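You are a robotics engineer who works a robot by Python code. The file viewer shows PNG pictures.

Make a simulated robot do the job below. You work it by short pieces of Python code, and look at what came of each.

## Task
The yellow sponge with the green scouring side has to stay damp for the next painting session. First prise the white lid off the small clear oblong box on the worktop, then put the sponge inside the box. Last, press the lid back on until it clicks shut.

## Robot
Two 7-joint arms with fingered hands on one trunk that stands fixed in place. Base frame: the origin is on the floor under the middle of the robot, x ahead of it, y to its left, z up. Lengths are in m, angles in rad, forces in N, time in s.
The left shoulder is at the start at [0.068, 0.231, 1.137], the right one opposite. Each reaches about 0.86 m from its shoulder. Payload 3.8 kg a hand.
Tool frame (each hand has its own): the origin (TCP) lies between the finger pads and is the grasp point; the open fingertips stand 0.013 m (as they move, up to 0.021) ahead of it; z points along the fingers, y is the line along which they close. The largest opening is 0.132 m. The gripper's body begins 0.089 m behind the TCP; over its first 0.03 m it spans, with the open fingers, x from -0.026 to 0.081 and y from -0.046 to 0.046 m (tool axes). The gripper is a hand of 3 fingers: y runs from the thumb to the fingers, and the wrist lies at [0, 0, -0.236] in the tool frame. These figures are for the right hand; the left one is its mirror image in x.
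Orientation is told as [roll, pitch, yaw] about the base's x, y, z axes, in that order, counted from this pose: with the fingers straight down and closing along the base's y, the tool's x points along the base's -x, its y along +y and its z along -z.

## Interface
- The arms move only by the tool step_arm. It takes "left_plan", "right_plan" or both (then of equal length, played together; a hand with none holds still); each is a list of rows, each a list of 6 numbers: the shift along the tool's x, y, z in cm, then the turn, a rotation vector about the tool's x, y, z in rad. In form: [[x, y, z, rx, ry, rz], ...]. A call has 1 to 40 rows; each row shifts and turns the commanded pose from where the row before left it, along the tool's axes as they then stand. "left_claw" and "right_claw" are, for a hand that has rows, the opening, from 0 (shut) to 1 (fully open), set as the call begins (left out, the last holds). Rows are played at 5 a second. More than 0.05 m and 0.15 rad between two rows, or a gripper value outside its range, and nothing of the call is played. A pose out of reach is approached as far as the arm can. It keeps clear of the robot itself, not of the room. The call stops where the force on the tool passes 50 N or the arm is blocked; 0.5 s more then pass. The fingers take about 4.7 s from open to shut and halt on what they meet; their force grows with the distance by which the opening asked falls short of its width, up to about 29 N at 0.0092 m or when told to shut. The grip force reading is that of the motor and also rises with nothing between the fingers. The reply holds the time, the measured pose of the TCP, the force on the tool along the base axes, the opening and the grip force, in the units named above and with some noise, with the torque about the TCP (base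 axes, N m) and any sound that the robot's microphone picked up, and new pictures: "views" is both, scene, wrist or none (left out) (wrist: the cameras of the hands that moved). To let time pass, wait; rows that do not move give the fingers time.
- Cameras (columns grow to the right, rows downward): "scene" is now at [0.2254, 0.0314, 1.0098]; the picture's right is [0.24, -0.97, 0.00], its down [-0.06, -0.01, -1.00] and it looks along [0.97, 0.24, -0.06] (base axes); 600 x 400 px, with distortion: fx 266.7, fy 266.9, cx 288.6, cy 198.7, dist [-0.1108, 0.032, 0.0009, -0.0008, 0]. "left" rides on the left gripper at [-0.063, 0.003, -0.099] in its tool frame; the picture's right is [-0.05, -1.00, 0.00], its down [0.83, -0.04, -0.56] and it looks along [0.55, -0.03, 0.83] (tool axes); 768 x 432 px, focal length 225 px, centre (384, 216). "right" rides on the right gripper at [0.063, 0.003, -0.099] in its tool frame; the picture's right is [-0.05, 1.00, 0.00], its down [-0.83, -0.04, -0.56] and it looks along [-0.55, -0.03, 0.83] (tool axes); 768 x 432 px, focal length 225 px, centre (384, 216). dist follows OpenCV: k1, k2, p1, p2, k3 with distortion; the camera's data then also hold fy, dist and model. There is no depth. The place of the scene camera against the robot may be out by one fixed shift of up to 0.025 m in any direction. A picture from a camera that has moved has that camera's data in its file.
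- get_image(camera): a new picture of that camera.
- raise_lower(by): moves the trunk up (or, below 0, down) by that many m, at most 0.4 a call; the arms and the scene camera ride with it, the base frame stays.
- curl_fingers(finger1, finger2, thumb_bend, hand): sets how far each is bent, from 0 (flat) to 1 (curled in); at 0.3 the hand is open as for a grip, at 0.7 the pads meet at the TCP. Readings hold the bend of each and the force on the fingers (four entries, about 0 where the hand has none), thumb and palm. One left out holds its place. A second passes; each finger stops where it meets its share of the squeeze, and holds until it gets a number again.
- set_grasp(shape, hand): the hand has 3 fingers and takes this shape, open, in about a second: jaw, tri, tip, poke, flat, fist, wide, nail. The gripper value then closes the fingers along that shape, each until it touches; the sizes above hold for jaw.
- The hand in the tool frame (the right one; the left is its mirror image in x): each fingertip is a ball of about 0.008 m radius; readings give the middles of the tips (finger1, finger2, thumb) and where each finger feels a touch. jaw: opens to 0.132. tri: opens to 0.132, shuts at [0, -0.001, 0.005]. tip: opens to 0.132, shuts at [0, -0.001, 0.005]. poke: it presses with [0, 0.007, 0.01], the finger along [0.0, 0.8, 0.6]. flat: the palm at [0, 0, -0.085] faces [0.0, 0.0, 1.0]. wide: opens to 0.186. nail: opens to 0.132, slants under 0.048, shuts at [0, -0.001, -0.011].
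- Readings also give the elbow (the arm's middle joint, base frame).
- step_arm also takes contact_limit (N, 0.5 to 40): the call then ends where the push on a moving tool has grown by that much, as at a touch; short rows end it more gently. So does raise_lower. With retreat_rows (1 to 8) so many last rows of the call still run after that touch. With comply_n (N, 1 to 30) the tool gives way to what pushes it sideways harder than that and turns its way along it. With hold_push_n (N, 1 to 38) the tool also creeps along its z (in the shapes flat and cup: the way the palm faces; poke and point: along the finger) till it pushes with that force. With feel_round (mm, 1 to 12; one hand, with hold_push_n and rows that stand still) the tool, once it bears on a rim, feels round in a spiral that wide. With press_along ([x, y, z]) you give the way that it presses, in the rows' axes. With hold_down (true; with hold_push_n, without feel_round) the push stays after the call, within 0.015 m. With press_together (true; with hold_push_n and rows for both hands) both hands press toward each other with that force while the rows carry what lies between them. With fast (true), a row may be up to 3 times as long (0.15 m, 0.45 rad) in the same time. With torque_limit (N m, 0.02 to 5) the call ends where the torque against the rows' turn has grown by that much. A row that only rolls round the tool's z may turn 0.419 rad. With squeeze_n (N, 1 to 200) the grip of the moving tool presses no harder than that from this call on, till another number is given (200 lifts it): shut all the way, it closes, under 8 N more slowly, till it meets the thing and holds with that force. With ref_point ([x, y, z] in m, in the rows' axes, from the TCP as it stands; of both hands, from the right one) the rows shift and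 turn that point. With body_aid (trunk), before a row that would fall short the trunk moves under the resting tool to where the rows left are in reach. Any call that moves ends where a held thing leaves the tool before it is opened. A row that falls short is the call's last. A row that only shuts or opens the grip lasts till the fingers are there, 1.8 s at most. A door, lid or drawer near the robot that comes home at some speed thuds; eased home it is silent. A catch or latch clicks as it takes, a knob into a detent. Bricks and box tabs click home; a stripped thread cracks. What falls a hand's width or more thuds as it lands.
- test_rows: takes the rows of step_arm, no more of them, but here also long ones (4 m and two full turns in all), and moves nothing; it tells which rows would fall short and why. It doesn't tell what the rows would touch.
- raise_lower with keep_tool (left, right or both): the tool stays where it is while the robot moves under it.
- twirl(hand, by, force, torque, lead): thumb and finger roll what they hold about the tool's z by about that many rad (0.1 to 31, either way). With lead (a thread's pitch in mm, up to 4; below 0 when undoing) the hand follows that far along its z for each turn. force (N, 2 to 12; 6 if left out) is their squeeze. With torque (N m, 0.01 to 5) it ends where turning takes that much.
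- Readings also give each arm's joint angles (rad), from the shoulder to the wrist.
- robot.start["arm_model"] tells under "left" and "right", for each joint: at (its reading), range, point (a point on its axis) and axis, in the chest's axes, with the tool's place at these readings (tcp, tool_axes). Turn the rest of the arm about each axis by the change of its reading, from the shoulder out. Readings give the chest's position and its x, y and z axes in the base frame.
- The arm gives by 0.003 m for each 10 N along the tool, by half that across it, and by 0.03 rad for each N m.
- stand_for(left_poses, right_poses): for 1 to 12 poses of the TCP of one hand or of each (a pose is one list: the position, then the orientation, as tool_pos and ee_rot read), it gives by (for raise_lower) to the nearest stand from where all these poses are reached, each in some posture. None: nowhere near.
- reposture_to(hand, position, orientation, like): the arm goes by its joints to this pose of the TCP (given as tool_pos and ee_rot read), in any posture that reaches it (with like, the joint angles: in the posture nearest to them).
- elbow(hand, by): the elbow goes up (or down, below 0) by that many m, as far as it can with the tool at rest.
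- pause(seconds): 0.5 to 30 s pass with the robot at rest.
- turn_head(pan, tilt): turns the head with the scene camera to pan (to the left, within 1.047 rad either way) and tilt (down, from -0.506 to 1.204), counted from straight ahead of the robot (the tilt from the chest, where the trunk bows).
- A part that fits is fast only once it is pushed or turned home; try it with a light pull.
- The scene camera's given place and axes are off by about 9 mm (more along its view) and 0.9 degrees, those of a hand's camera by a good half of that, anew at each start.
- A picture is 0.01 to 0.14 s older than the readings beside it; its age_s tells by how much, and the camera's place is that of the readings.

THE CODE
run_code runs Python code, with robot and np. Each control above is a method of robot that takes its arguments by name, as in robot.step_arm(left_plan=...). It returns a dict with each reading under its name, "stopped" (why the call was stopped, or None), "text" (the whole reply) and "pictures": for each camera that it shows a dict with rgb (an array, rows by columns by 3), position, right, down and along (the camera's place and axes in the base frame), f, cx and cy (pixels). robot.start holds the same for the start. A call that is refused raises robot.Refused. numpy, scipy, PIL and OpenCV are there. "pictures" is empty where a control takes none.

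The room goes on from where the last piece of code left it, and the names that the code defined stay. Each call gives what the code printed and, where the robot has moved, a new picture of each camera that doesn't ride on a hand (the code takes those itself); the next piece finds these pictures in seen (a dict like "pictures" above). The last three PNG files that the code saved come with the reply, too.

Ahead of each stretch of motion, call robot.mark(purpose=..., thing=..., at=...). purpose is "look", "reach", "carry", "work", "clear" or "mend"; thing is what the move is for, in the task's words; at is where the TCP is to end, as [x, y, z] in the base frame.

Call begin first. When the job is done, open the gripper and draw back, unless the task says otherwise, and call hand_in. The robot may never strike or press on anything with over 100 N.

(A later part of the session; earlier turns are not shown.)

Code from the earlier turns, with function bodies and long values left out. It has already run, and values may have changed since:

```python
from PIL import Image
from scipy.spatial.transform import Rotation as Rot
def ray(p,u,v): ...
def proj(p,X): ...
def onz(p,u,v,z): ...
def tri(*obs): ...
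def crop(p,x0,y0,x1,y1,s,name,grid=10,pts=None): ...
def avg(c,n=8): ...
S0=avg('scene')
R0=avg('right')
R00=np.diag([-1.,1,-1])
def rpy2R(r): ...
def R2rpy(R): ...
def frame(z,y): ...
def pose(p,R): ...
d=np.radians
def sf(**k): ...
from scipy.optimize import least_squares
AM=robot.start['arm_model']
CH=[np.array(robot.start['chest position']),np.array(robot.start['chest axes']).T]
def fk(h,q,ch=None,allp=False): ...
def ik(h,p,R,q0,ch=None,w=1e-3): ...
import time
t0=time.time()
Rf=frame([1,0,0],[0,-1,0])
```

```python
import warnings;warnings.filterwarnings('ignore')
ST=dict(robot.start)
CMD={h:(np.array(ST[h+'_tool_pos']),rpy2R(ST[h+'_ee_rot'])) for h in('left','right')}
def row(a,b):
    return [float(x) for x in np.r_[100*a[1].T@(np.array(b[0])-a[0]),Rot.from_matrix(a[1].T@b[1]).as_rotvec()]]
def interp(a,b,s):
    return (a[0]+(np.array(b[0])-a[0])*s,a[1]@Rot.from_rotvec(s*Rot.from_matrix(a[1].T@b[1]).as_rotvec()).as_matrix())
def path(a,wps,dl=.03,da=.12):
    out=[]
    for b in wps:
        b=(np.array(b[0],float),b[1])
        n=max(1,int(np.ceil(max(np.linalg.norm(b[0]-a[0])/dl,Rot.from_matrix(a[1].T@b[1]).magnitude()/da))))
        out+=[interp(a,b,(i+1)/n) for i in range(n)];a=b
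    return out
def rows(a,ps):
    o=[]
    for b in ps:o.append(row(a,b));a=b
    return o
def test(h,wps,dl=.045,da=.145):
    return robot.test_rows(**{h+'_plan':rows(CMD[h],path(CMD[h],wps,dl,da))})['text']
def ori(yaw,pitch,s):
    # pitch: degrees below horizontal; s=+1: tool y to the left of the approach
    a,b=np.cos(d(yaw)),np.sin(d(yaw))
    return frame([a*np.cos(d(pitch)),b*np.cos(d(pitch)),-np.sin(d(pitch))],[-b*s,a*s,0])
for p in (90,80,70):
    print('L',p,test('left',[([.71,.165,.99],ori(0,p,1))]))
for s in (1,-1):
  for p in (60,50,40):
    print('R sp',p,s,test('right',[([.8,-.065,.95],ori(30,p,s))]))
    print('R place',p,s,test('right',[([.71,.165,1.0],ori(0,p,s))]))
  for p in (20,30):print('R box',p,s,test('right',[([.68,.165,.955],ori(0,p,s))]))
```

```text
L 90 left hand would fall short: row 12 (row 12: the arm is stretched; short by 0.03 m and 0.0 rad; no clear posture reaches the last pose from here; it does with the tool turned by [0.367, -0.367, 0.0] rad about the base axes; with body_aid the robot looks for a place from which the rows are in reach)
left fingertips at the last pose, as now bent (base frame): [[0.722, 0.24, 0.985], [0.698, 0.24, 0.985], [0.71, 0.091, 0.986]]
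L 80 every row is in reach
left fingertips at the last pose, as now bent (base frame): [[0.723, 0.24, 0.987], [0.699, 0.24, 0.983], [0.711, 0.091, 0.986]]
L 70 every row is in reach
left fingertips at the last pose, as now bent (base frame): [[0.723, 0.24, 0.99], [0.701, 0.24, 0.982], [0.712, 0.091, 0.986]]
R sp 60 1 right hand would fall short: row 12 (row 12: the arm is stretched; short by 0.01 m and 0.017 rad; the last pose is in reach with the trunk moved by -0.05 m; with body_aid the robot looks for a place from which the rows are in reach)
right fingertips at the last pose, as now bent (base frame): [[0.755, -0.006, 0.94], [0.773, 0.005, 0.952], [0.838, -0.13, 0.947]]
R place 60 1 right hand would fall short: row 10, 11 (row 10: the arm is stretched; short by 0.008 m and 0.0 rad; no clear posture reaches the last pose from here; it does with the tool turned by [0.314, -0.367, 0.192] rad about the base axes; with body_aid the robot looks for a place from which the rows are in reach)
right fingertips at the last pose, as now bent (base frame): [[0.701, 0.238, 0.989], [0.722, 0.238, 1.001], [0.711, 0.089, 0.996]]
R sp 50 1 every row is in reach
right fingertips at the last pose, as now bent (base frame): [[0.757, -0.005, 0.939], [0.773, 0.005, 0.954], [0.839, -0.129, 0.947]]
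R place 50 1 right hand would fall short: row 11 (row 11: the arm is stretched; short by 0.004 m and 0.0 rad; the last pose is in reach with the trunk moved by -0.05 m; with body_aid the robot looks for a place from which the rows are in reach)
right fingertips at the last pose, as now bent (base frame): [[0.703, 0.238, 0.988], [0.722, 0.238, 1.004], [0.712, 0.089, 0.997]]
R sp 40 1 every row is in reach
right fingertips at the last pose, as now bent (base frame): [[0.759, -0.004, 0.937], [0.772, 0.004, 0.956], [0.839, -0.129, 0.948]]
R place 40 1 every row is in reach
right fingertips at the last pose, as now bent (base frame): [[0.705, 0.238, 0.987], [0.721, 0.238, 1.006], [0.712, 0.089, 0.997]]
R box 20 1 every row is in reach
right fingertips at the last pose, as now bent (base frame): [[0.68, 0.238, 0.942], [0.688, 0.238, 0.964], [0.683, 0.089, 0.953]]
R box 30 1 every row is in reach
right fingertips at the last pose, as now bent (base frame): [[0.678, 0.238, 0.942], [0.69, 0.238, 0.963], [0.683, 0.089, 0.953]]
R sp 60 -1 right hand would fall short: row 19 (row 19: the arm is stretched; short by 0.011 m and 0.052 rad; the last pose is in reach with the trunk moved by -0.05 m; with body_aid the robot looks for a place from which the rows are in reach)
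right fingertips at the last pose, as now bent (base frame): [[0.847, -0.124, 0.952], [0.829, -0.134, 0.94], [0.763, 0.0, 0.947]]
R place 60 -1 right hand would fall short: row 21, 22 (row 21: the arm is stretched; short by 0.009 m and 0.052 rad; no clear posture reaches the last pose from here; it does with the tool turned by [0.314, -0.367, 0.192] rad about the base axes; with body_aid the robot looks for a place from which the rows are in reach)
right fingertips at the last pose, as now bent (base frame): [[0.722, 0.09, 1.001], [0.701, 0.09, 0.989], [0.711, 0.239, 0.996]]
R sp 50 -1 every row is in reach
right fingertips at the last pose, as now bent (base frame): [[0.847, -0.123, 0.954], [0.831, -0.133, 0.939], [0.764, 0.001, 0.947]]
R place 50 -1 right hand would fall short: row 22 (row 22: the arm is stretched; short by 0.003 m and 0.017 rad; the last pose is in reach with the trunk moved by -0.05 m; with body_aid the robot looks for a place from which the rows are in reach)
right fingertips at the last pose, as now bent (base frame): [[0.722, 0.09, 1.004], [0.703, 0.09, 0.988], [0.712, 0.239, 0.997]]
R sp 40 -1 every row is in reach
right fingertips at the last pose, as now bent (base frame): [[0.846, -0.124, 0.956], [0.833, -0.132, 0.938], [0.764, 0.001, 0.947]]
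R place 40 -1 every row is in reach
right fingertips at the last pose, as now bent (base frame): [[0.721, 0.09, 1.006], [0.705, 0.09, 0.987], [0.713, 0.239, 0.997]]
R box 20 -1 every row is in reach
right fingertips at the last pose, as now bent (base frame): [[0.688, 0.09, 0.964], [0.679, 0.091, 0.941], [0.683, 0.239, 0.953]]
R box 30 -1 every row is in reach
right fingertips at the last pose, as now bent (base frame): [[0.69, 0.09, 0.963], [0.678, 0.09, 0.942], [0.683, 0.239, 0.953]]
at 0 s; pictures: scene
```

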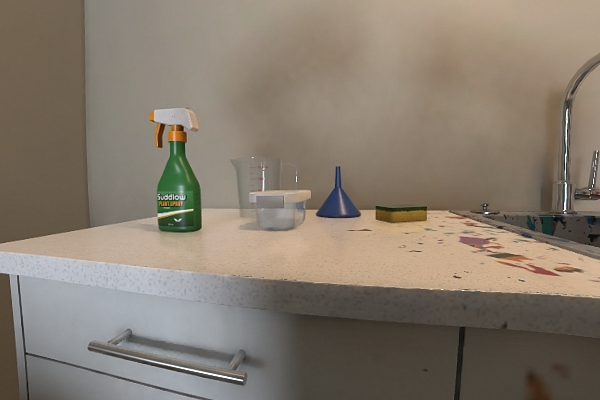

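```python
def sim(h,ps,q=None,every=3):
    q=np.array(ST[h+'_joint angles']) if q is None else q
    for i,(p,R) in enumerate(ps):
        q,e=ik(h,p,R,q)
        if every and (i%every==0 or i==len(ps)-1):
            pts=fk(h,q,allp=True)[2];print(i,p.round(3),q.round(2),round(e,4),'el',pts[3].round(3),'wr',pts[5].round(3))
    return q
def swing_twist(a,b,sgn,n):
    z0,z1=a[1][:,2],b[1][:,2];ax=np.cross(z0,z1);an=np.arctan2(np.linalg.norm(ax),z0@z1);ax=ax/np.linalg.norm(ax)
    Rs=Rot.from_rotvec(ax*an).as_matrix()@a[1];tw=Rot.from_matrix(Rs.T@b[1]).as_rotvec()[2]
    if tw*sgn<0: tw+=2*np.pi*sgn
    return [(a[0]+(np.array(b[0])-a[0])*s,Rot.from_rotvec(ax*an*s).as_matrix()@a[1]@Rot.from_rotvec([0,0,tw*s]).as_matrix()) for s in np.arange(1,n+1)/n]
print('left');sim('left',path(CMD['left'],[([.68,.165,1.10],ori(0,75,1)),([.71,.165,.99],ori(0,75,1))]))
for sg in(1,-1):
    print('right',sg)
    ps=swing_twist(CMD['right'],([.58,.12,1.02],ori(10,25,-1)),sg,26)
    ps2=path(ps[-1],[([.68,.165,.955],ori(0,20,-1))])
    q=sim('right',ps+ps2)
    print(robot.test_rows(right_plan=rows(CMD['right'],ps+ps2))['text'])
    q=sim('right',path(ps2[-1],[([.6,.14,1.0],ori(0,25,-1)),([.78,-.05,.95],ori(-22,45,-1))]),q)
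```

```text
left
0 [0.289 0.153 1.267] [ 2.83  1.26 -1.34  1.8  -0.63  1.99 -0.18] 0.0 el [0.223 0.408 1.358] wr [0.286 0.154 1.503]
3 [0.368 0.156 1.234] [ 2.7   1.24 -1.39  1.75 -0.83  1.92 -0.34] 0.0 el [0.249 0.405 1.34 ] wr [0.352 0.156 1.469]
6 [0.446 0.158 1.2  ] [ 2.59  1.19 -1.44  1.64 -1.01  1.84 -0.49] 0.0 el [0.275 0.396 1.323] wr [0.419 0.158 1.435]
9 [0.524 0.16  1.167] [ 2.49  1.11 -1.49  1.48 -1.16  1.74 -0.64] 0.0 el [0.303 0.378 1.306] wr [0.485 0.16  1.4  ]
12 [0.602 0.163 1.133] [ 2.4   1.   -1.53  1.25 -1.27  1.65 -0.8 ] 0.0 el [0.332 0.349 1.285] wr [0.552 0.163 1.364]
15 [0.68  0.165 1.1  ] [ 2.31  0.82 -1.56  0.9  -1.34  1.55 -1.  ] 0.0 el [0.363 0.302 1.258] wr [0.619 0.165 1.328]
18 [0.702 0.165 1.018] [ 2.18  0.79 -1.58  0.92 -1.37  1.41 -0.99] 0.0 el [0.377 0.303 1.218] wr [0.641 0.165 1.246]
19 [0.71  0.165 0.99 ] [ 2.14  0.77 -1.59  0.89 -1.38  1.37 -1.  ] 0.0 el [0.382 0.3   1.204] wr [0.649 0.165 1.218]
right 1
0 [ 0.373 -0.073  1.191] [ 2.38  0.95 -1.    1.74  2.16 -1.97  0.07] 0.0 el [ 0.332 -0.34   1.293] wr [ 0.363 -0.075  1.427]
3 [ 0.398 -0.05   1.171] [ 2.4   0.94 -1.08  1.8   2.02 -1.84  0.4 ] 0.0 el [ 0.332 -0.335  1.296] wr [ 0.357 -0.057  1.403]
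6 [ 0.423 -0.026  1.15 ] [ 2.41  0.92 -1.16  1.86  1.88 -1.73  0.77] 0.0 el [ 0.335 -0.327  1.296] wr [ 0.353 -0.039  1.376]
9 [ 0.447 -0.003  1.13 ] [ 2.41  0.88 -1.22  1.9   1.72 -1.62  1.16] 0.0 el [ 0.341 -0.316  1.293] wr [ 0.349 -0.021  1.344]
12 [0.472 0.02  1.109] [ 2.39  0.83 -1.28  1.94  1.54 -1.55  1.58] 0.0 el [ 0.35  -0.301  1.285] wr [ 0.347 -0.003  1.308]
15 [0.497 0.043 1.088] [ 2.34  0.76 -1.33  1.95  1.33 -1.51  2.  ] 0.0 el [ 0.361 -0.282  1.27 ] wr [0.348 0.016 1.27 ]
18 [0.522 0.066 1.068] [ 2.28  0.68 -1.37  1.95  1.1  -1.51  2.41] 0.0 el [ 0.375 -0.262  1.245] wr [0.35  0.036 1.228]
21 [0.547 0.089 1.047] [ 2.19  0.59 -1.39  1.91  0.86 -1.53  2.8 ] 0.0 el [ 0.388 -0.241  1.21 ] wr [0.356 0.055 1.183]
24 [0.572 0.112 1.027] [ 1.93  0.46 -1.24  1.83  0.49 -1.63  3.  ] 0.0 el [ 0.399 -0.221  1.121] wr [0.365 0.076 1.136]
27 [0.62  0.138 0.994] [ 1.77  0.28 -1.16  1.56  0.2  -1.57  3.  ] 0.0 el [ 0.388 -0.182  1.055] wr [0.404 0.115 1.086]
30 [0.68  0.165 0.955] [ 1.73  0.05 -1.12  1.09 -0.01 -1.38  3.  ] 0.0 el [ 0.363 -0.119  1.028] wr [0.458 0.165 1.036]
every row is in reach
right fingertips at the last pose, as now bent (base frame): [[0.688, 0.091, 0.964], [0.68, 0.091, 0.942], [0.683, 0.24, 0.953]]
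0 [0.66  0.159 0.966] [ 1.72  0.09 -1.1   1.22  0.02 -1.47  2.98] 0.0 el [ 0.368 -0.131  1.028] wr [0.44  0.159 1.052]
3 [0.6  0.14 1.  ] [ 1.72  0.16 -1.04  1.53  0.1  -1.74  2.93] 0.0 el [ 0.376 -0.151  1.033] wr [0.386 0.14  1.1  ]
6 [0.66  0.077 0.983] [ 1.7   0.24 -0.95  1.4   0.19 -1.67  2.89] 0.0 el [ 0.383 -0.179  1.034] wr [0.46  0.1   1.107]
9 [0.72  0.013 0.967] [ 1.72  0.28 -0.87  1.16  0.28 -1.58  2.82] 0.0 el [ 0.388 -0.191  1.046] wr [0.54  0.058 1.113]
12 [ 0.78 -0.05  0.95] [ 1.82  0.24 -0.8   0.7   0.37 -1.4   2.7 ] 0.0 el [ 0.39  -0.168  1.079] wr [0.625 0.013 1.117]
right -1
0 [ 0.373 -0.073  1.191] [ 2.35  0.94 -0.96  1.74  2.14 -2.   -0.15] 0.0 el [ 0.337 -0.337  1.286] wr [ 0.363 -0.075  1.427]
3 [ 0.398 -0.05   1.171] [ 2.29  0.88 -0.93  1.8   1.96 -1.95 -0.51] 0.0 el [ 0.35  -0.325  1.271] wr [ 0.357 -0.057  1.403]
6 [ 0.423 -0.026  1.15 ] [ 2.25  0.83 -0.93  1.85  1.78 -1.9  -0.88] 0.0 el [ 0.361 -0.314  1.257] wr [ 0.353 -0.039  1.376]
9 [ 0.447 -0.003  1.13 ] [ 2.22  0.79 -0.97  1.9   1.6  -1.83 -1.24] 0.0 el [ 0.369 -0.303  1.245] wr [ 0.349 -0.021  1.344]
12 [0.472 0.02  1.109] [ 2.2   0.75 -1.05  1.93  1.43 -1.75 -1.58] 0.0 el [ 0.374 -0.292  1.236] wr [ 0.347 -0.003  1.308]
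15 [0.497 0.043 1.088] [ 2.2   0.72 -1.16  1.95  1.25 -1.66 -1.91] 0.0 el [ 0.378 -0.279  1.231] wr [0.348 0.016 1.27 ]
18 [0.522 0.066 1.068] [ 2.22  0.67 -1.3   1.95  1.07 -1.56 -2.21] 0.0 el [ 0.381 -0.262  1.229] wr [0.35  0.036 1.228]
21 [0.547 0.089 1.047] [ 2.25  0.6  -1.46  1.91  0.89 -1.47 -2.48] 0.0 el [ 0.382 -0.239  1.229] wr [0.356 0.055 1.183]
24 [0.572 0.112 1.027] [ 2.28  0.51 -1.63  1.83  0.73 -1.4  -2.71] 0.0 el [ 0.381 -0.208  1.228] wr [0.365 0.076 1.136]
27 [0.62  0.138 0.994] [ 2.24  0.34 -1.72  1.57  0.63 -1.35 -2.79] 0.0 el [ 0.382 -0.161  1.198] wr [0.404 0.115 1.086]
30 [0.68  0.165 0.955] [ 2.14  0.11 -1.77  1.1   0.59 -1.24 -2.83] 0.0 el [ 0.37  -0.101  1.141] wr [0.458 0.165 1.036]
every row is in reach
right fingertips at the last pose, as now bent (base frame): [[0.688, 0.09, 0.964], [0.68, 0.09, 0.942], [0.683, 0.239, 0.953]]
0 [0.66  0.159 0.966] [ 2.17  0.16 -1.75  1.23  0.62 -1.31 -2.81] 0.0 el [ 0.374 -0.113  1.158] wr [0.44  0.159 1.052]
3 [0.6  0.14 1.  ] [ 2.26  0.28 -1.68  1.54  0.73 -1.47 -2.78] 0.0 el [ 0.376 -0.142  1.2  ] wr [0.386 0.14  1.1  ]
6 [0.66  0.077 0.983] [ 2.2   0.39 -1.67  1.41  0.82 -1.38 -2.88] 0.0 el [ 0.388 -0.178  1.189] wr [0.46  0.1   1.107]
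9 [0.72  0.013 0.967] [ 2.21  0.42 -1.78  1.17  1.04 -1.22 -3.  ] 0.0 el [ 0.389 -0.187  1.192] wr [0.54  0.058 1.113]
12 [ 0.78 -0.05  0.95] [ 2.35  0.31 -2.34  0.95  1.57 -0.85 -3.  ] 0.0222 el [ 0.376 -0.154  1.216] wr [0.6   0.006 1.1  ]
at 0 s; pictures: scene
```

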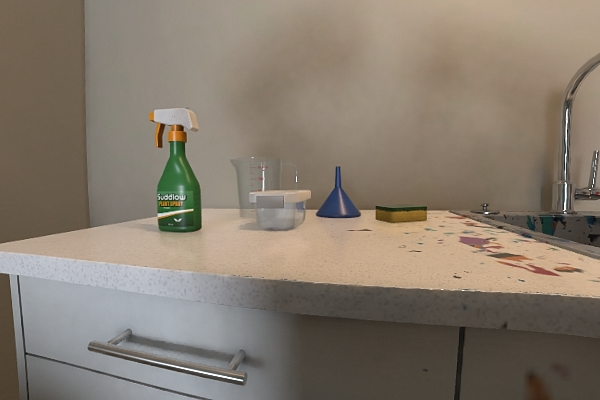

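```python
def spheres(h,p,R,q=None,w=.132):
    sx=1 if h=='right' else -1;L=[]
    yk=max(w/2+.008,.05)
    for (x,sg) in((.012,1),(-.012,1),(0,-1)):
        for y,z in((w/2+.008,.005),((w/2+.008+yk)/2,-.015),(yk,-.035),((yk+.035)/2,-.06),(.035,-.085)): L.append((x,sg*y,z,.012))
    for z in(-.1,-.125):
        for y in(-.02,.02):L.append((0,y,z,.032))
    L+=[(sx*.063,0,-.107,.026),(sx*.04,0,-.115,.02),(0,0,-.16,.04),(0,0,-.2,.042),(0,0,-.236,.045)]
    L=np.array(L);S=np.c_[L[:,:3]@R.T+p,L[:,3]]
    if q is not None:
        pts=fk(h,q,allp=True)[2]
        S=np.r_[S,[np.r_[pts[3]+(pts[5]-pts[3])*s,.05] for s in np.linspace(0,1,9)]]
    return S
def gap(A,B): return (np.linalg.norm(A[:,None,:3]-B[None,:,:3],axis=2)-A[:,None,3]-B[None,:,3]).min()
OBS={'bottle':np.array([[.616,.33,z,.04] for z in np.arange(.95,1.12,.02)]+[[.616,y,1.125,.025] for y in(.31,.34,.38)]),
'jug':np.array([[.845,.255,z,.06] for z in np.arange(.95,1.06,.02)]+[[.865,.18,z,.012] for z in np.arange(.97,1.07,.02)]),
'funnel':np.array([[.872,.068,.932,.052],[.872,.068,.98,.02],[.872,.068,1.01,.01],[.872,.068,1.04,.01]])}
def check(Lp,Rp,wl=.132,wr=.132):
    ql,qr=np.array(ST['left_joint angles']),np.array(ST['right_joint angles']);n=len(Lp or Rp);o=[]
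    for i in range(n):
        a=Lp[i] if Lp else CMD['left'];b=Rp[i] if Rp else CMD['right']
        ql,_=ik('left',*a,ql);qr,_=ik('right',*b,qr);A=spheres('left',*a,ql,wl);B=spheres('right',*b,qr,wr);C=np.r_[A,B]
        o.append([gap(A,B)]+[gap(C,v) for v in OBS.values()]+[(C[:,2]-C[:,3]).min()-.932])
    o=np.array(o);print('gaps hands,bottle,jug,funnel,top',o.min(0),o.argmin(0))
    k={}
    if Lp:k['left_plan']=rows(CMD['left'],Lp)
    if Rp:k['right_plan']=rows(CMD['right'],Rp)
    print(robot.test_rows(**k)['text'])
def ease(n):
    s=np.arange(1,n+1)/n;return .5*s+.5*(3*s**2-2*s**3)
def line(a,b,n): return [interp(a,b,s) for s in ease(n)]
def show(r,hs=('left','right')):
    print('t',r['clock'],'stopped',r['stopped'],[(k,v) for k,v in r.items() if 'sound' in k or 'hear' in k])
    for h in hs: print(h,{k[len(h)+1:]:v for k,v in r.items() if k.startswith(h)})
    ex={k:v for k,v in r.items() if k not in robot.start and not k.startswith(('left','right'))}
    if ex:print(ex)
def meas(h): return (np.array(ST[h+'_tool_pos']),rpy2R(ST[h+'_ee_rot']))
def upd(r):
    ST.update(r);CH[0]=np.array(ST['chest position']);CH[1]=np.array(ST['chest axes']).T
def go(Lp=None,Rp=None,**k):
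    if Lp:k['left_plan']=rows(CMD['left'],Lp)
    if Rp:k['right_plan']=rows(CMD['right'],Rp)
    r=robot.step_arm(**k);upd(r)
    for h,p in(('left',Lp),('right',Rp)):
        if p: CMD[h]=meas(h) if r['stopped'] else (np.array(p[-1][0],float),p[-1][1])
    show(r);return r
Rp=swing_twist(CMD['right'],([.575,.15,1.0],ori(3,23,-1)),1,24)
Lp=line(CMD['left'],(np.array([.675,.165,1.11]),ori(0,78,1)),16);Lp+=[Lp[-1]]*8
print(np.linalg.norm(np.array(rows(CMD['right'],Rp))[:,3:],axis=1).max())
check(Lp,Rp)
```

```text
0.13754052475391537
gaps hands,bottle,jug,funnel,top [0.0173 0.0364 0.0962 0.1858 0.043 ] [ 7 12 15 15 23]
every row is in reach
left fingertips at the last pose, as now bent (base frame): [[0.688, 0.24, 1.108], [0.664, 0.24, 1.103], [0.676, 0.091, 1.106]]
right fingertips at the last pose, as now bent (base frame): [[0.587, 0.076, 1.009], [0.578, 0.076, 0.987], [0.574, 0.225, 0.998]]
at 0 s; pictures: scene
```

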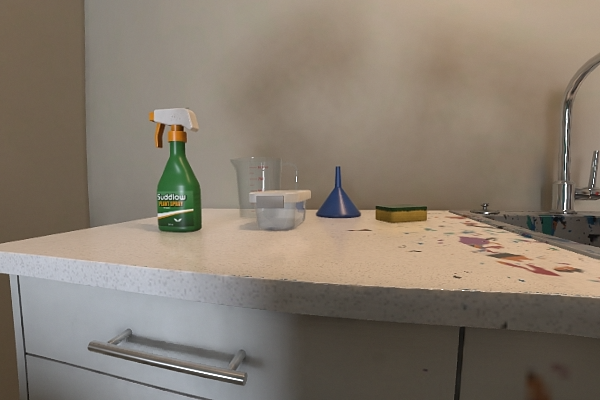

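```python
p0=CMD['right'][0];p1=np.array([.575,.15,1.0])
Rp=[(p0+(p1-p0)*np.array([s,3*s**2-2*s**3,s])**np.array([1,1.3,1]),R) for s,(p,R) in zip(np.arange(1,25)/24,Rp)]
Lp=line(CMD['left'],(np.array([.675,.165,1.11]),ori(0,78,1)),16)
Lp=[(p+[0,0,.02*np.sin(np.pi*s)],R) for (p,R),s in zip(Lp,ease(16))];Lp+=[Lp[-1]]*8
check(Lp,Rp)
robot.mark(purpose='reach',thing='white lid and clear box',at=[.675,.165,1.11])
r=go(Lp,Rp)
L1=avg('left');R1=avg('right');S1=avg('scene')
def full(p,name): Image.fromarray(p['rgb']).resize((p['rgb'].shape[1]*2,p['rgb'].shape[0]*2),Image.LANCZOS).save(name)
full(L1,'a.png');full(R1,'b.png')
```

```text
gaps hands,bottle,jug,funnel,top [0.0538 0.0364 0.0962 0.1858 0.043 ] [ 8 13 15 15 23]
every row is in reach
left fingertips at the last pose, as now bent (base frame): [[0.688, 0.24, 1.108], [0.664, 0.24, 1.103], [0.676, 0.091, 1.106]]
right fingertips at the last pose, as now bent (base frame): [[0.587, 0.076, 1.009], [0.578, 0.075, 0.987], [0.574, 0.224, 0.998]]
t 5.3 stopped None []
left {'tool_pos': [0.6741, 0.1653, 1.1115], 'ee_rot': [0.0, -0.209, 0.003], 'contact_force': [-0.2, 0.0, 0.6], 'moment': [0.0, 0.01, -0.01], 'gripper_width': 0.1318, 'finger_force': 0.0, 'shape': 'jaw', 'bend': [0.3, 0.3, 0.3], 'finger forces': [0.0, 0.1, 0.0, 0.0, 0.0, 0.0], 'fingertips': [[-0.0124, 0.0741, 0.0049], [0.0113, 0.0737, 0.0051], [-0.0004, -0.0754, 0.0042]], 'joint angles': [2.316, 0.78, -1.511, 0.803, -1.34, 1.648, -1.044], 'elbow': [0.3652, 0.2878, 1.2581], "joints allow a turn about the tool's z of": [1.92, -4.014]}
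right {'tool_pos': [0.5747, 0.1488, 1.0001], 'ee_rot': [0.004, 1.17, -3.091], 'contact_force': [-0.5, 0.2, -0.3], 'moment': [-0.01, 0.0, 0.0], 'gripper_width': 0.1318, 'finger_force': 0.1, 'shape': 'jaw', 'bend': [0.3, 0.3, 0.3], 'finger forces': [0.0, 0.1, 0.1, 0.1, 0.0, 0.0], 'fingertips': [[0.0121, 0.074, 0.0046], [-0.012, 0.074, 0.0045], [0.0005, -0.0757, 0.0035]], 'joint angles': [1.747, 0.188, -1.126, 1.632, 0.131, -1.761, 3.005], 'elbow': [0.3811, -0.159, 1.0444], "joints allow a turn about the tool's z of": [0.698, -6.283]}
at 5 s; pictures: scene, a.png, b.png
```

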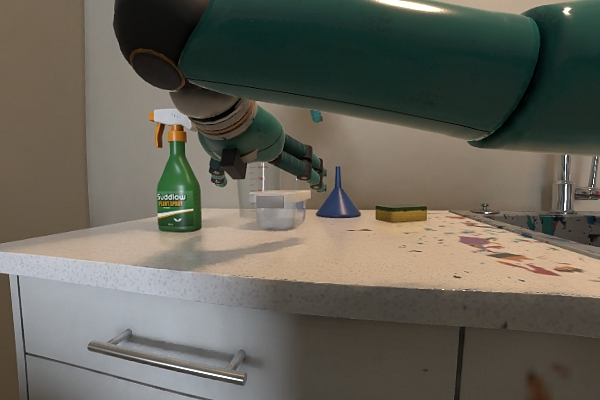

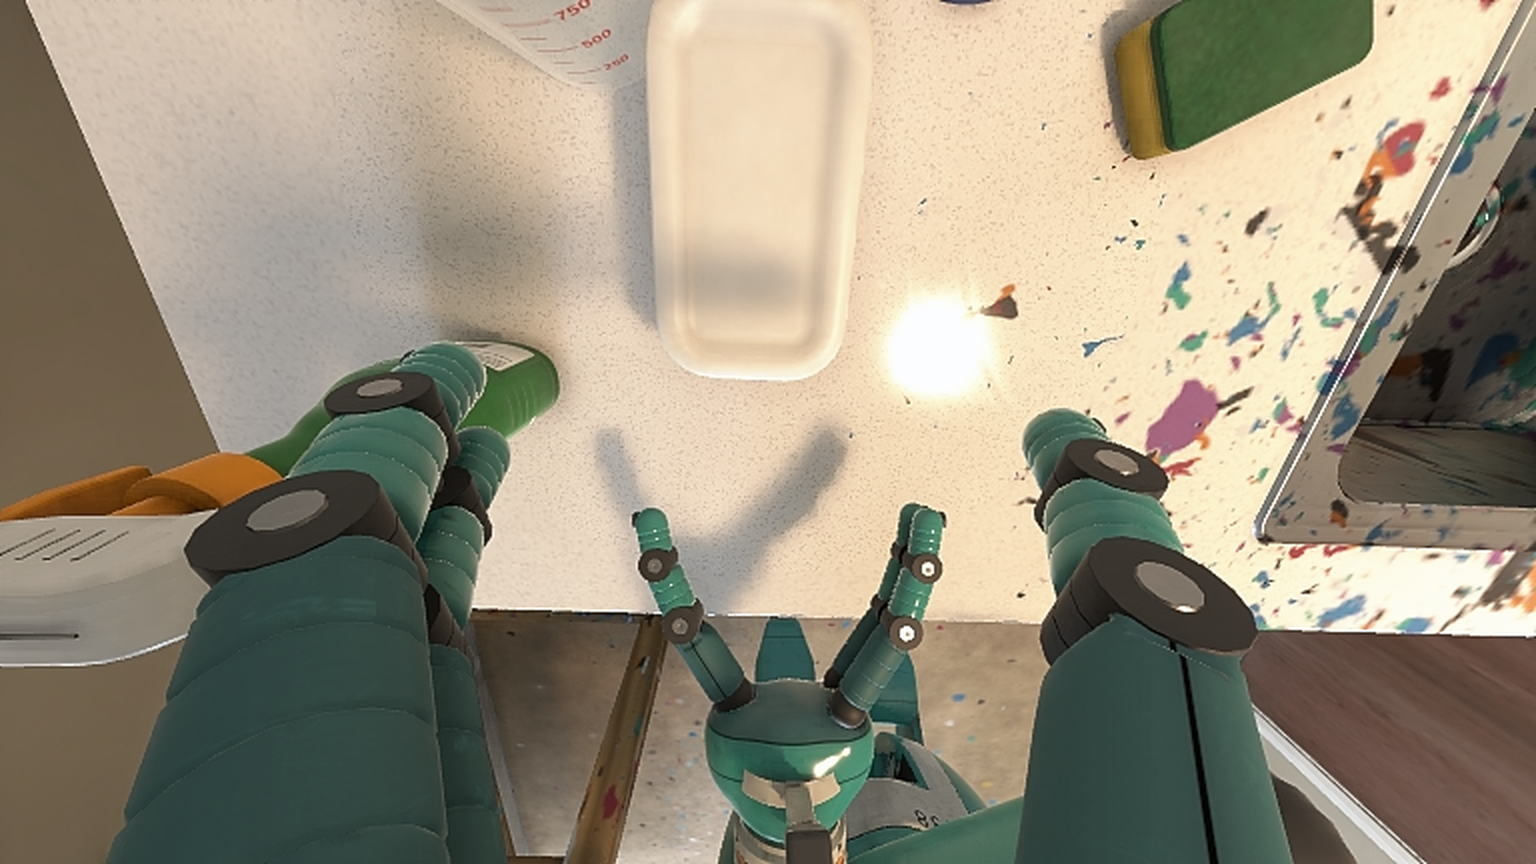

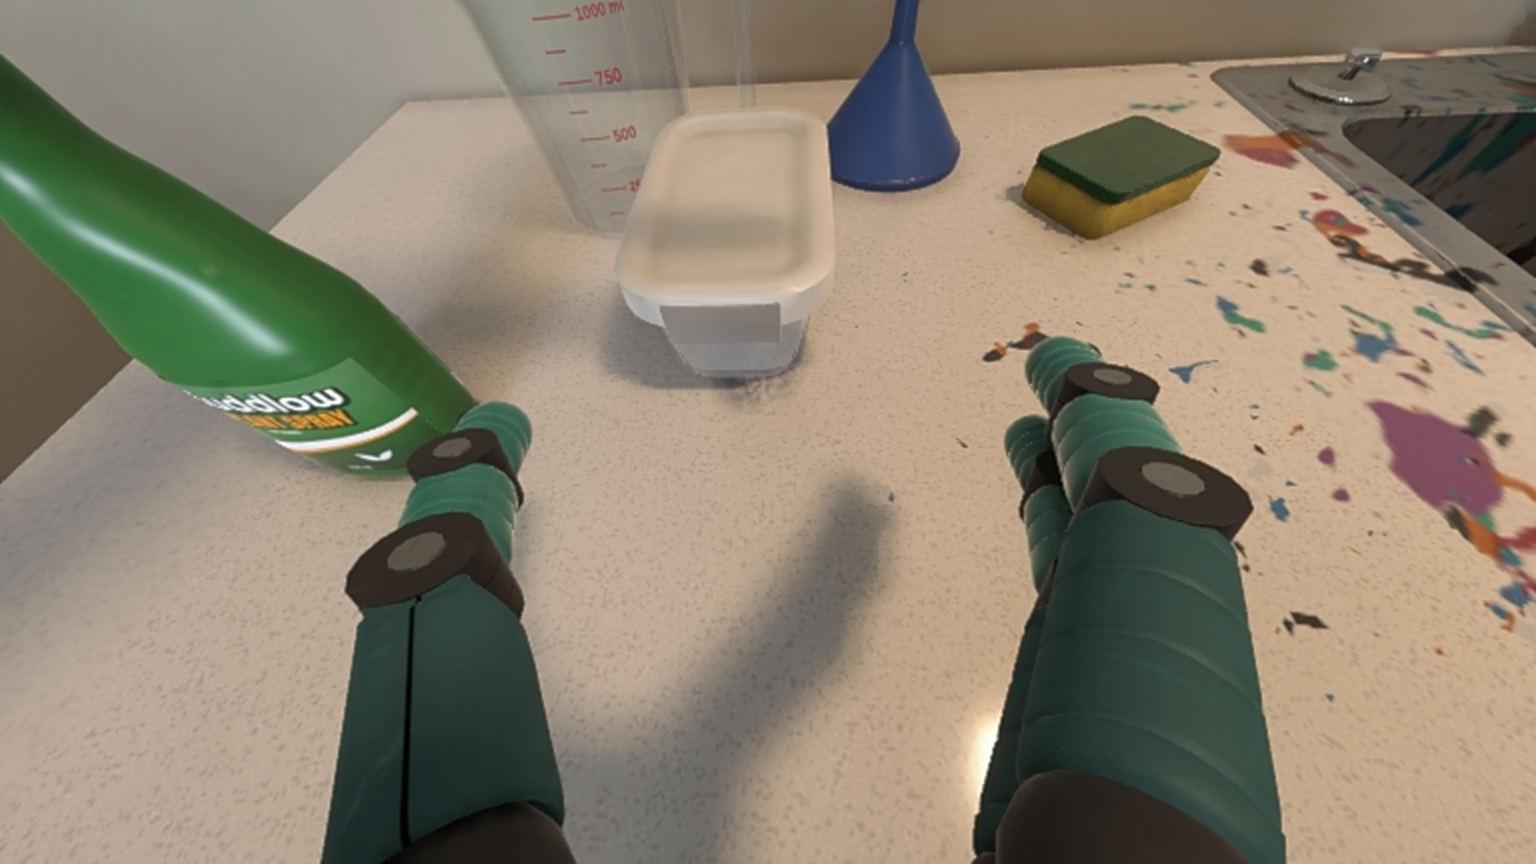

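```python
CAL=[('left',L1,meas('left')),('right',R1,meas('right'))]
M1={h:meas(h) for h in('left','right')}
crop(R1,295,45,430,200,7,'a.png')
crop(L1,305,0,455,205,5,'b.png')
crop(R1,480,45,660,200,7,'c.png')
```

```text
at 5 s; pictures: a.png, b.png, c.png
```

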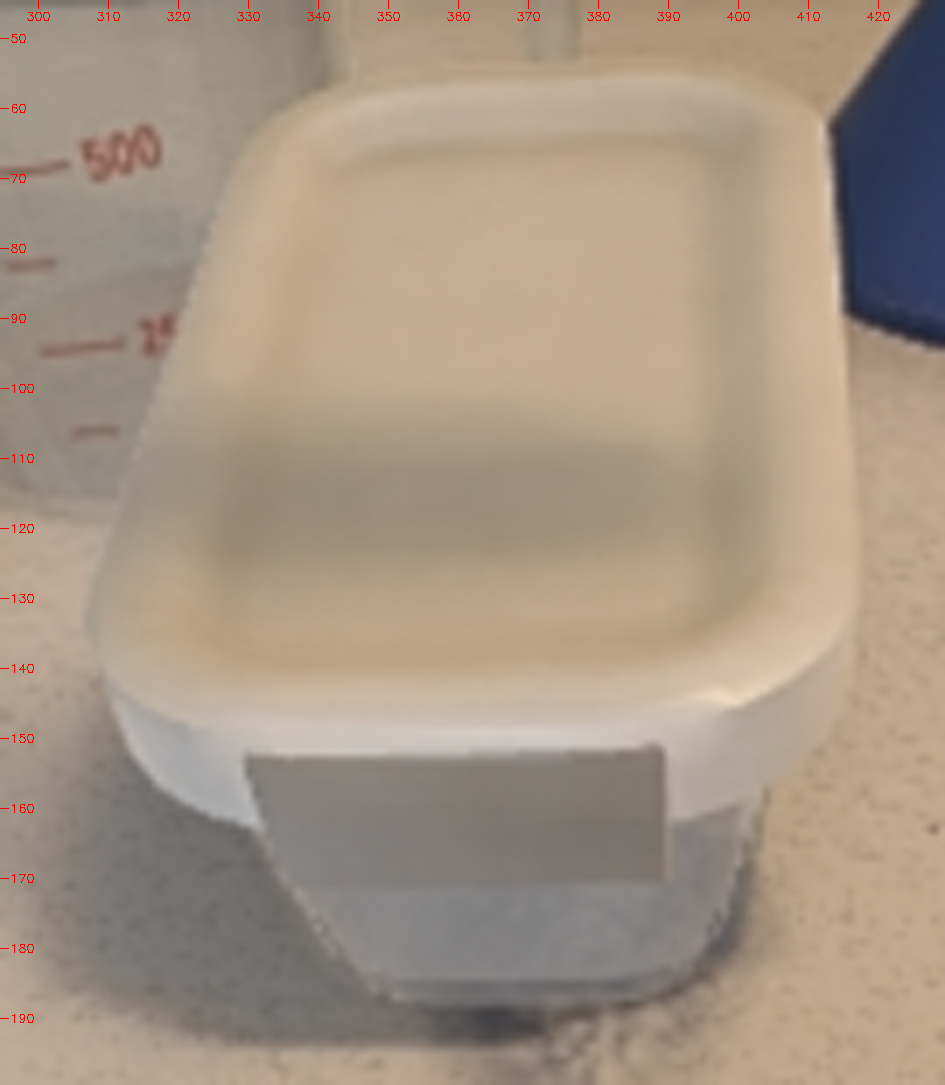

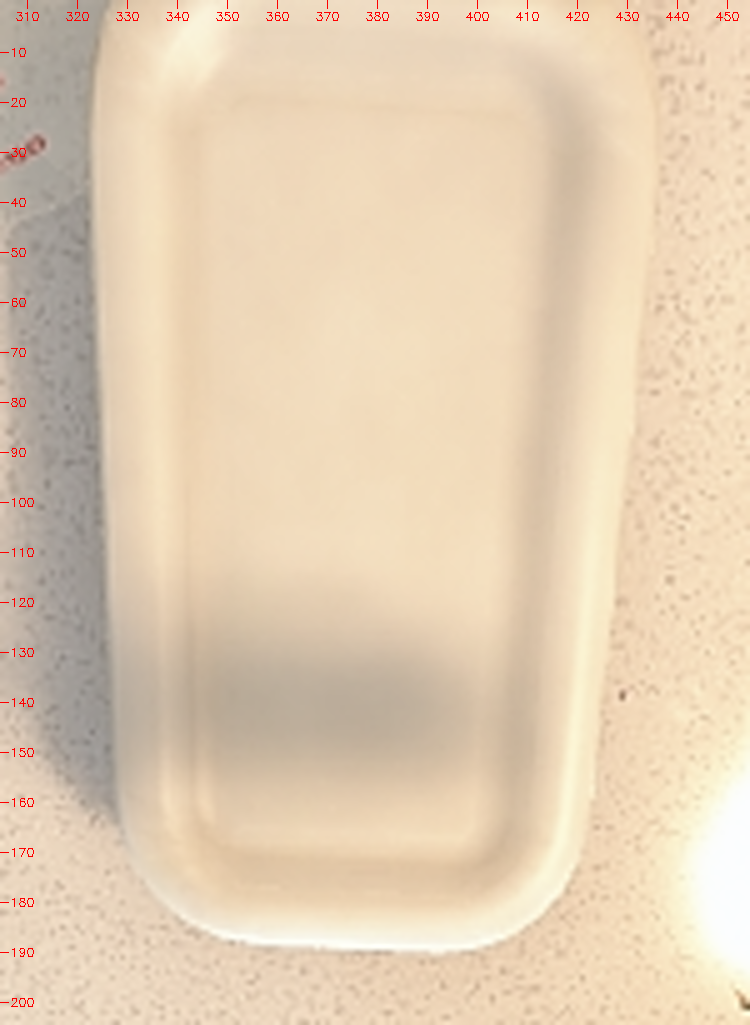

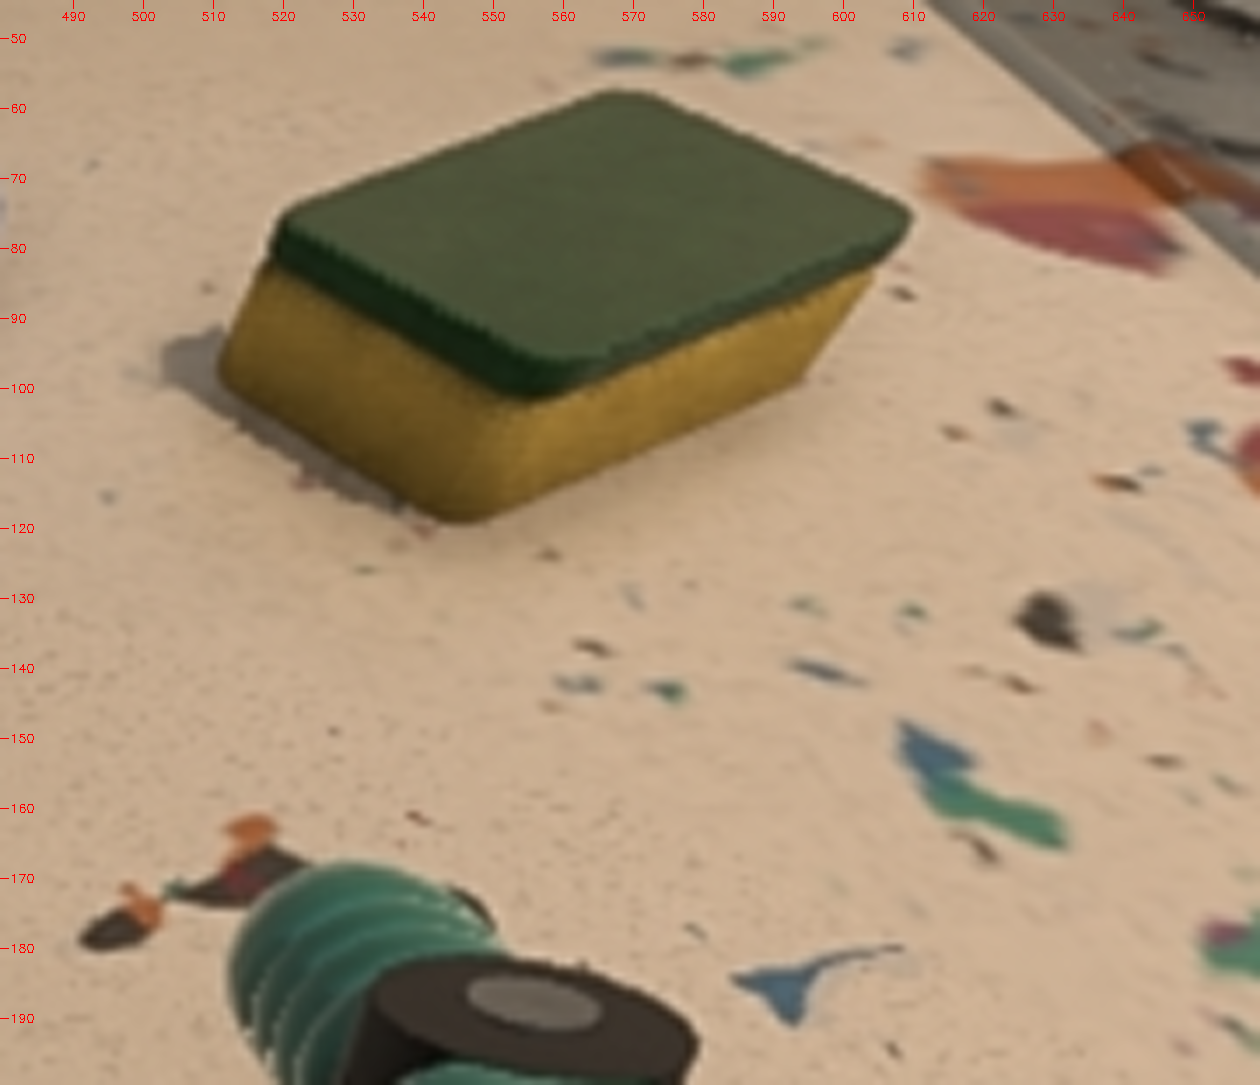

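```python
crop(L1,440,0,700,180,5,'a.png')
crop(L1,410,130,660,300,5,'b.png')
crop(R1,560,160,768,360,5,'c.png')
```

```text
at 5 s; pictures: a.png, b.png, c.png
```

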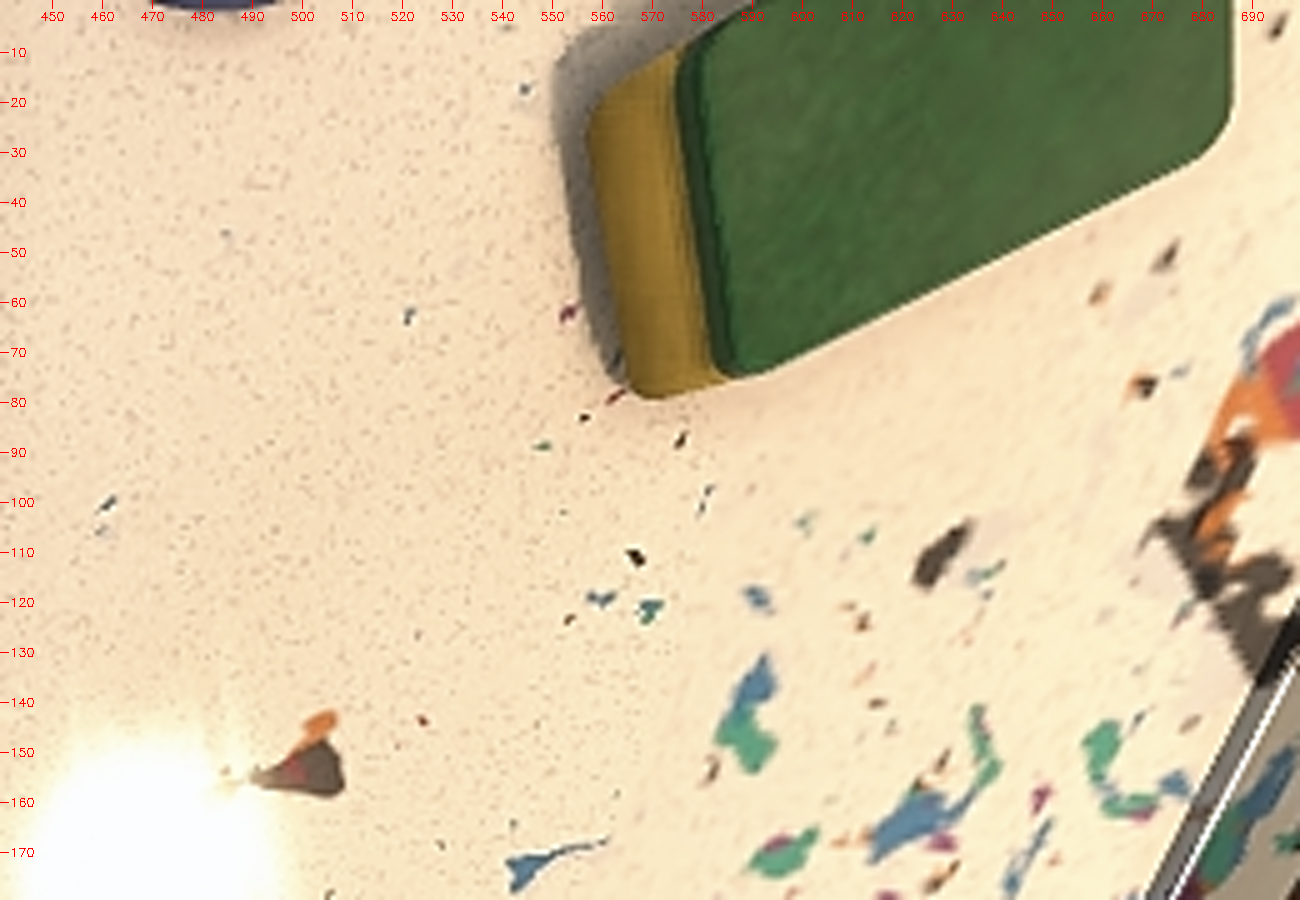

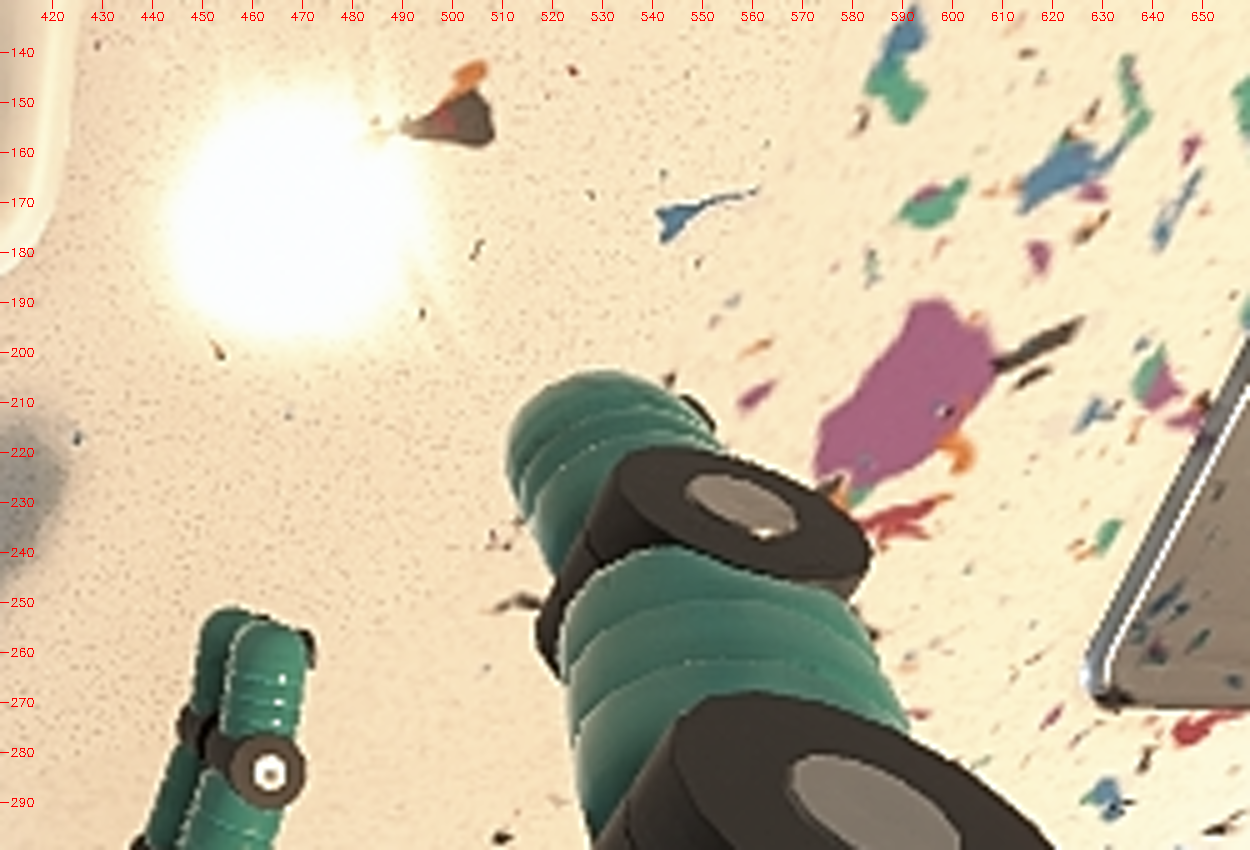

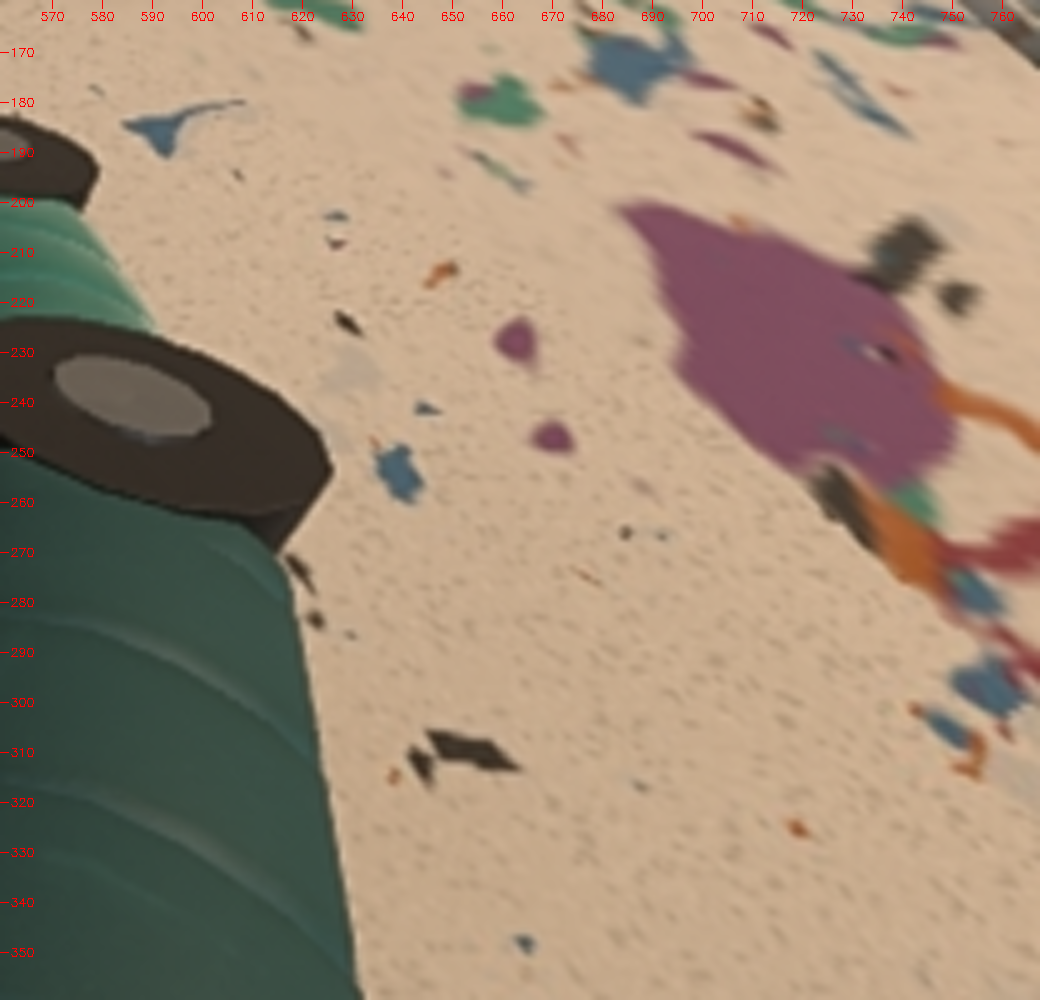

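```python
def ring(p,C,r=.008,n=24):
    v=C-p['position'];D=np.linalg.norm(v);v=v/D;a=np.cross(v,[0,0,1.]);a/=np.linalg.norm(a);b=np.cross(v,a)
    t=np.linspace(0,2*np.pi,n,endpoint=False)[:,None];return proj(p,C+r/np.sqrt(1-(r/D)**2)*(a*np.cos(t)+b*np.sin(t)))
def tips(h,m=None): 
    m=m or meas(h);return np.array(ST[h+'_fingertips'])@m[1].T+m[0]
TR,TL=tips('right'),tips('left')
def two(p,T,b1,b2,name,s=9):
    pts=np.vstack([ring(p,c) for c in T]);crop(p,*b1,s,'/tmp/x.png',pts=pts);crop(p,*b2,s,'/tmp/y.png',pts=pts)
    Image.fromarray(np.hstack([np.array(Image.open('/tmp/x.png')),np.array(Image.open('/tmp/y.png'))])).save(name)
two(R1,TR,(220,170,280,250),(490,160,560,240),'/tmp/a.png')
two(L1,TL,(195,160,265,240),(500,180,560,260),'/tmp/b.png')
two(L1,TR,(300,240,360,320),(430,240,490,320),'/tmp/c.png')
for n in 'abc':Image.open(f'/tmp/{n}.png').save(n+'.png')
```

```text
at 5 s; pictures: a.png, b.png, c.png
```

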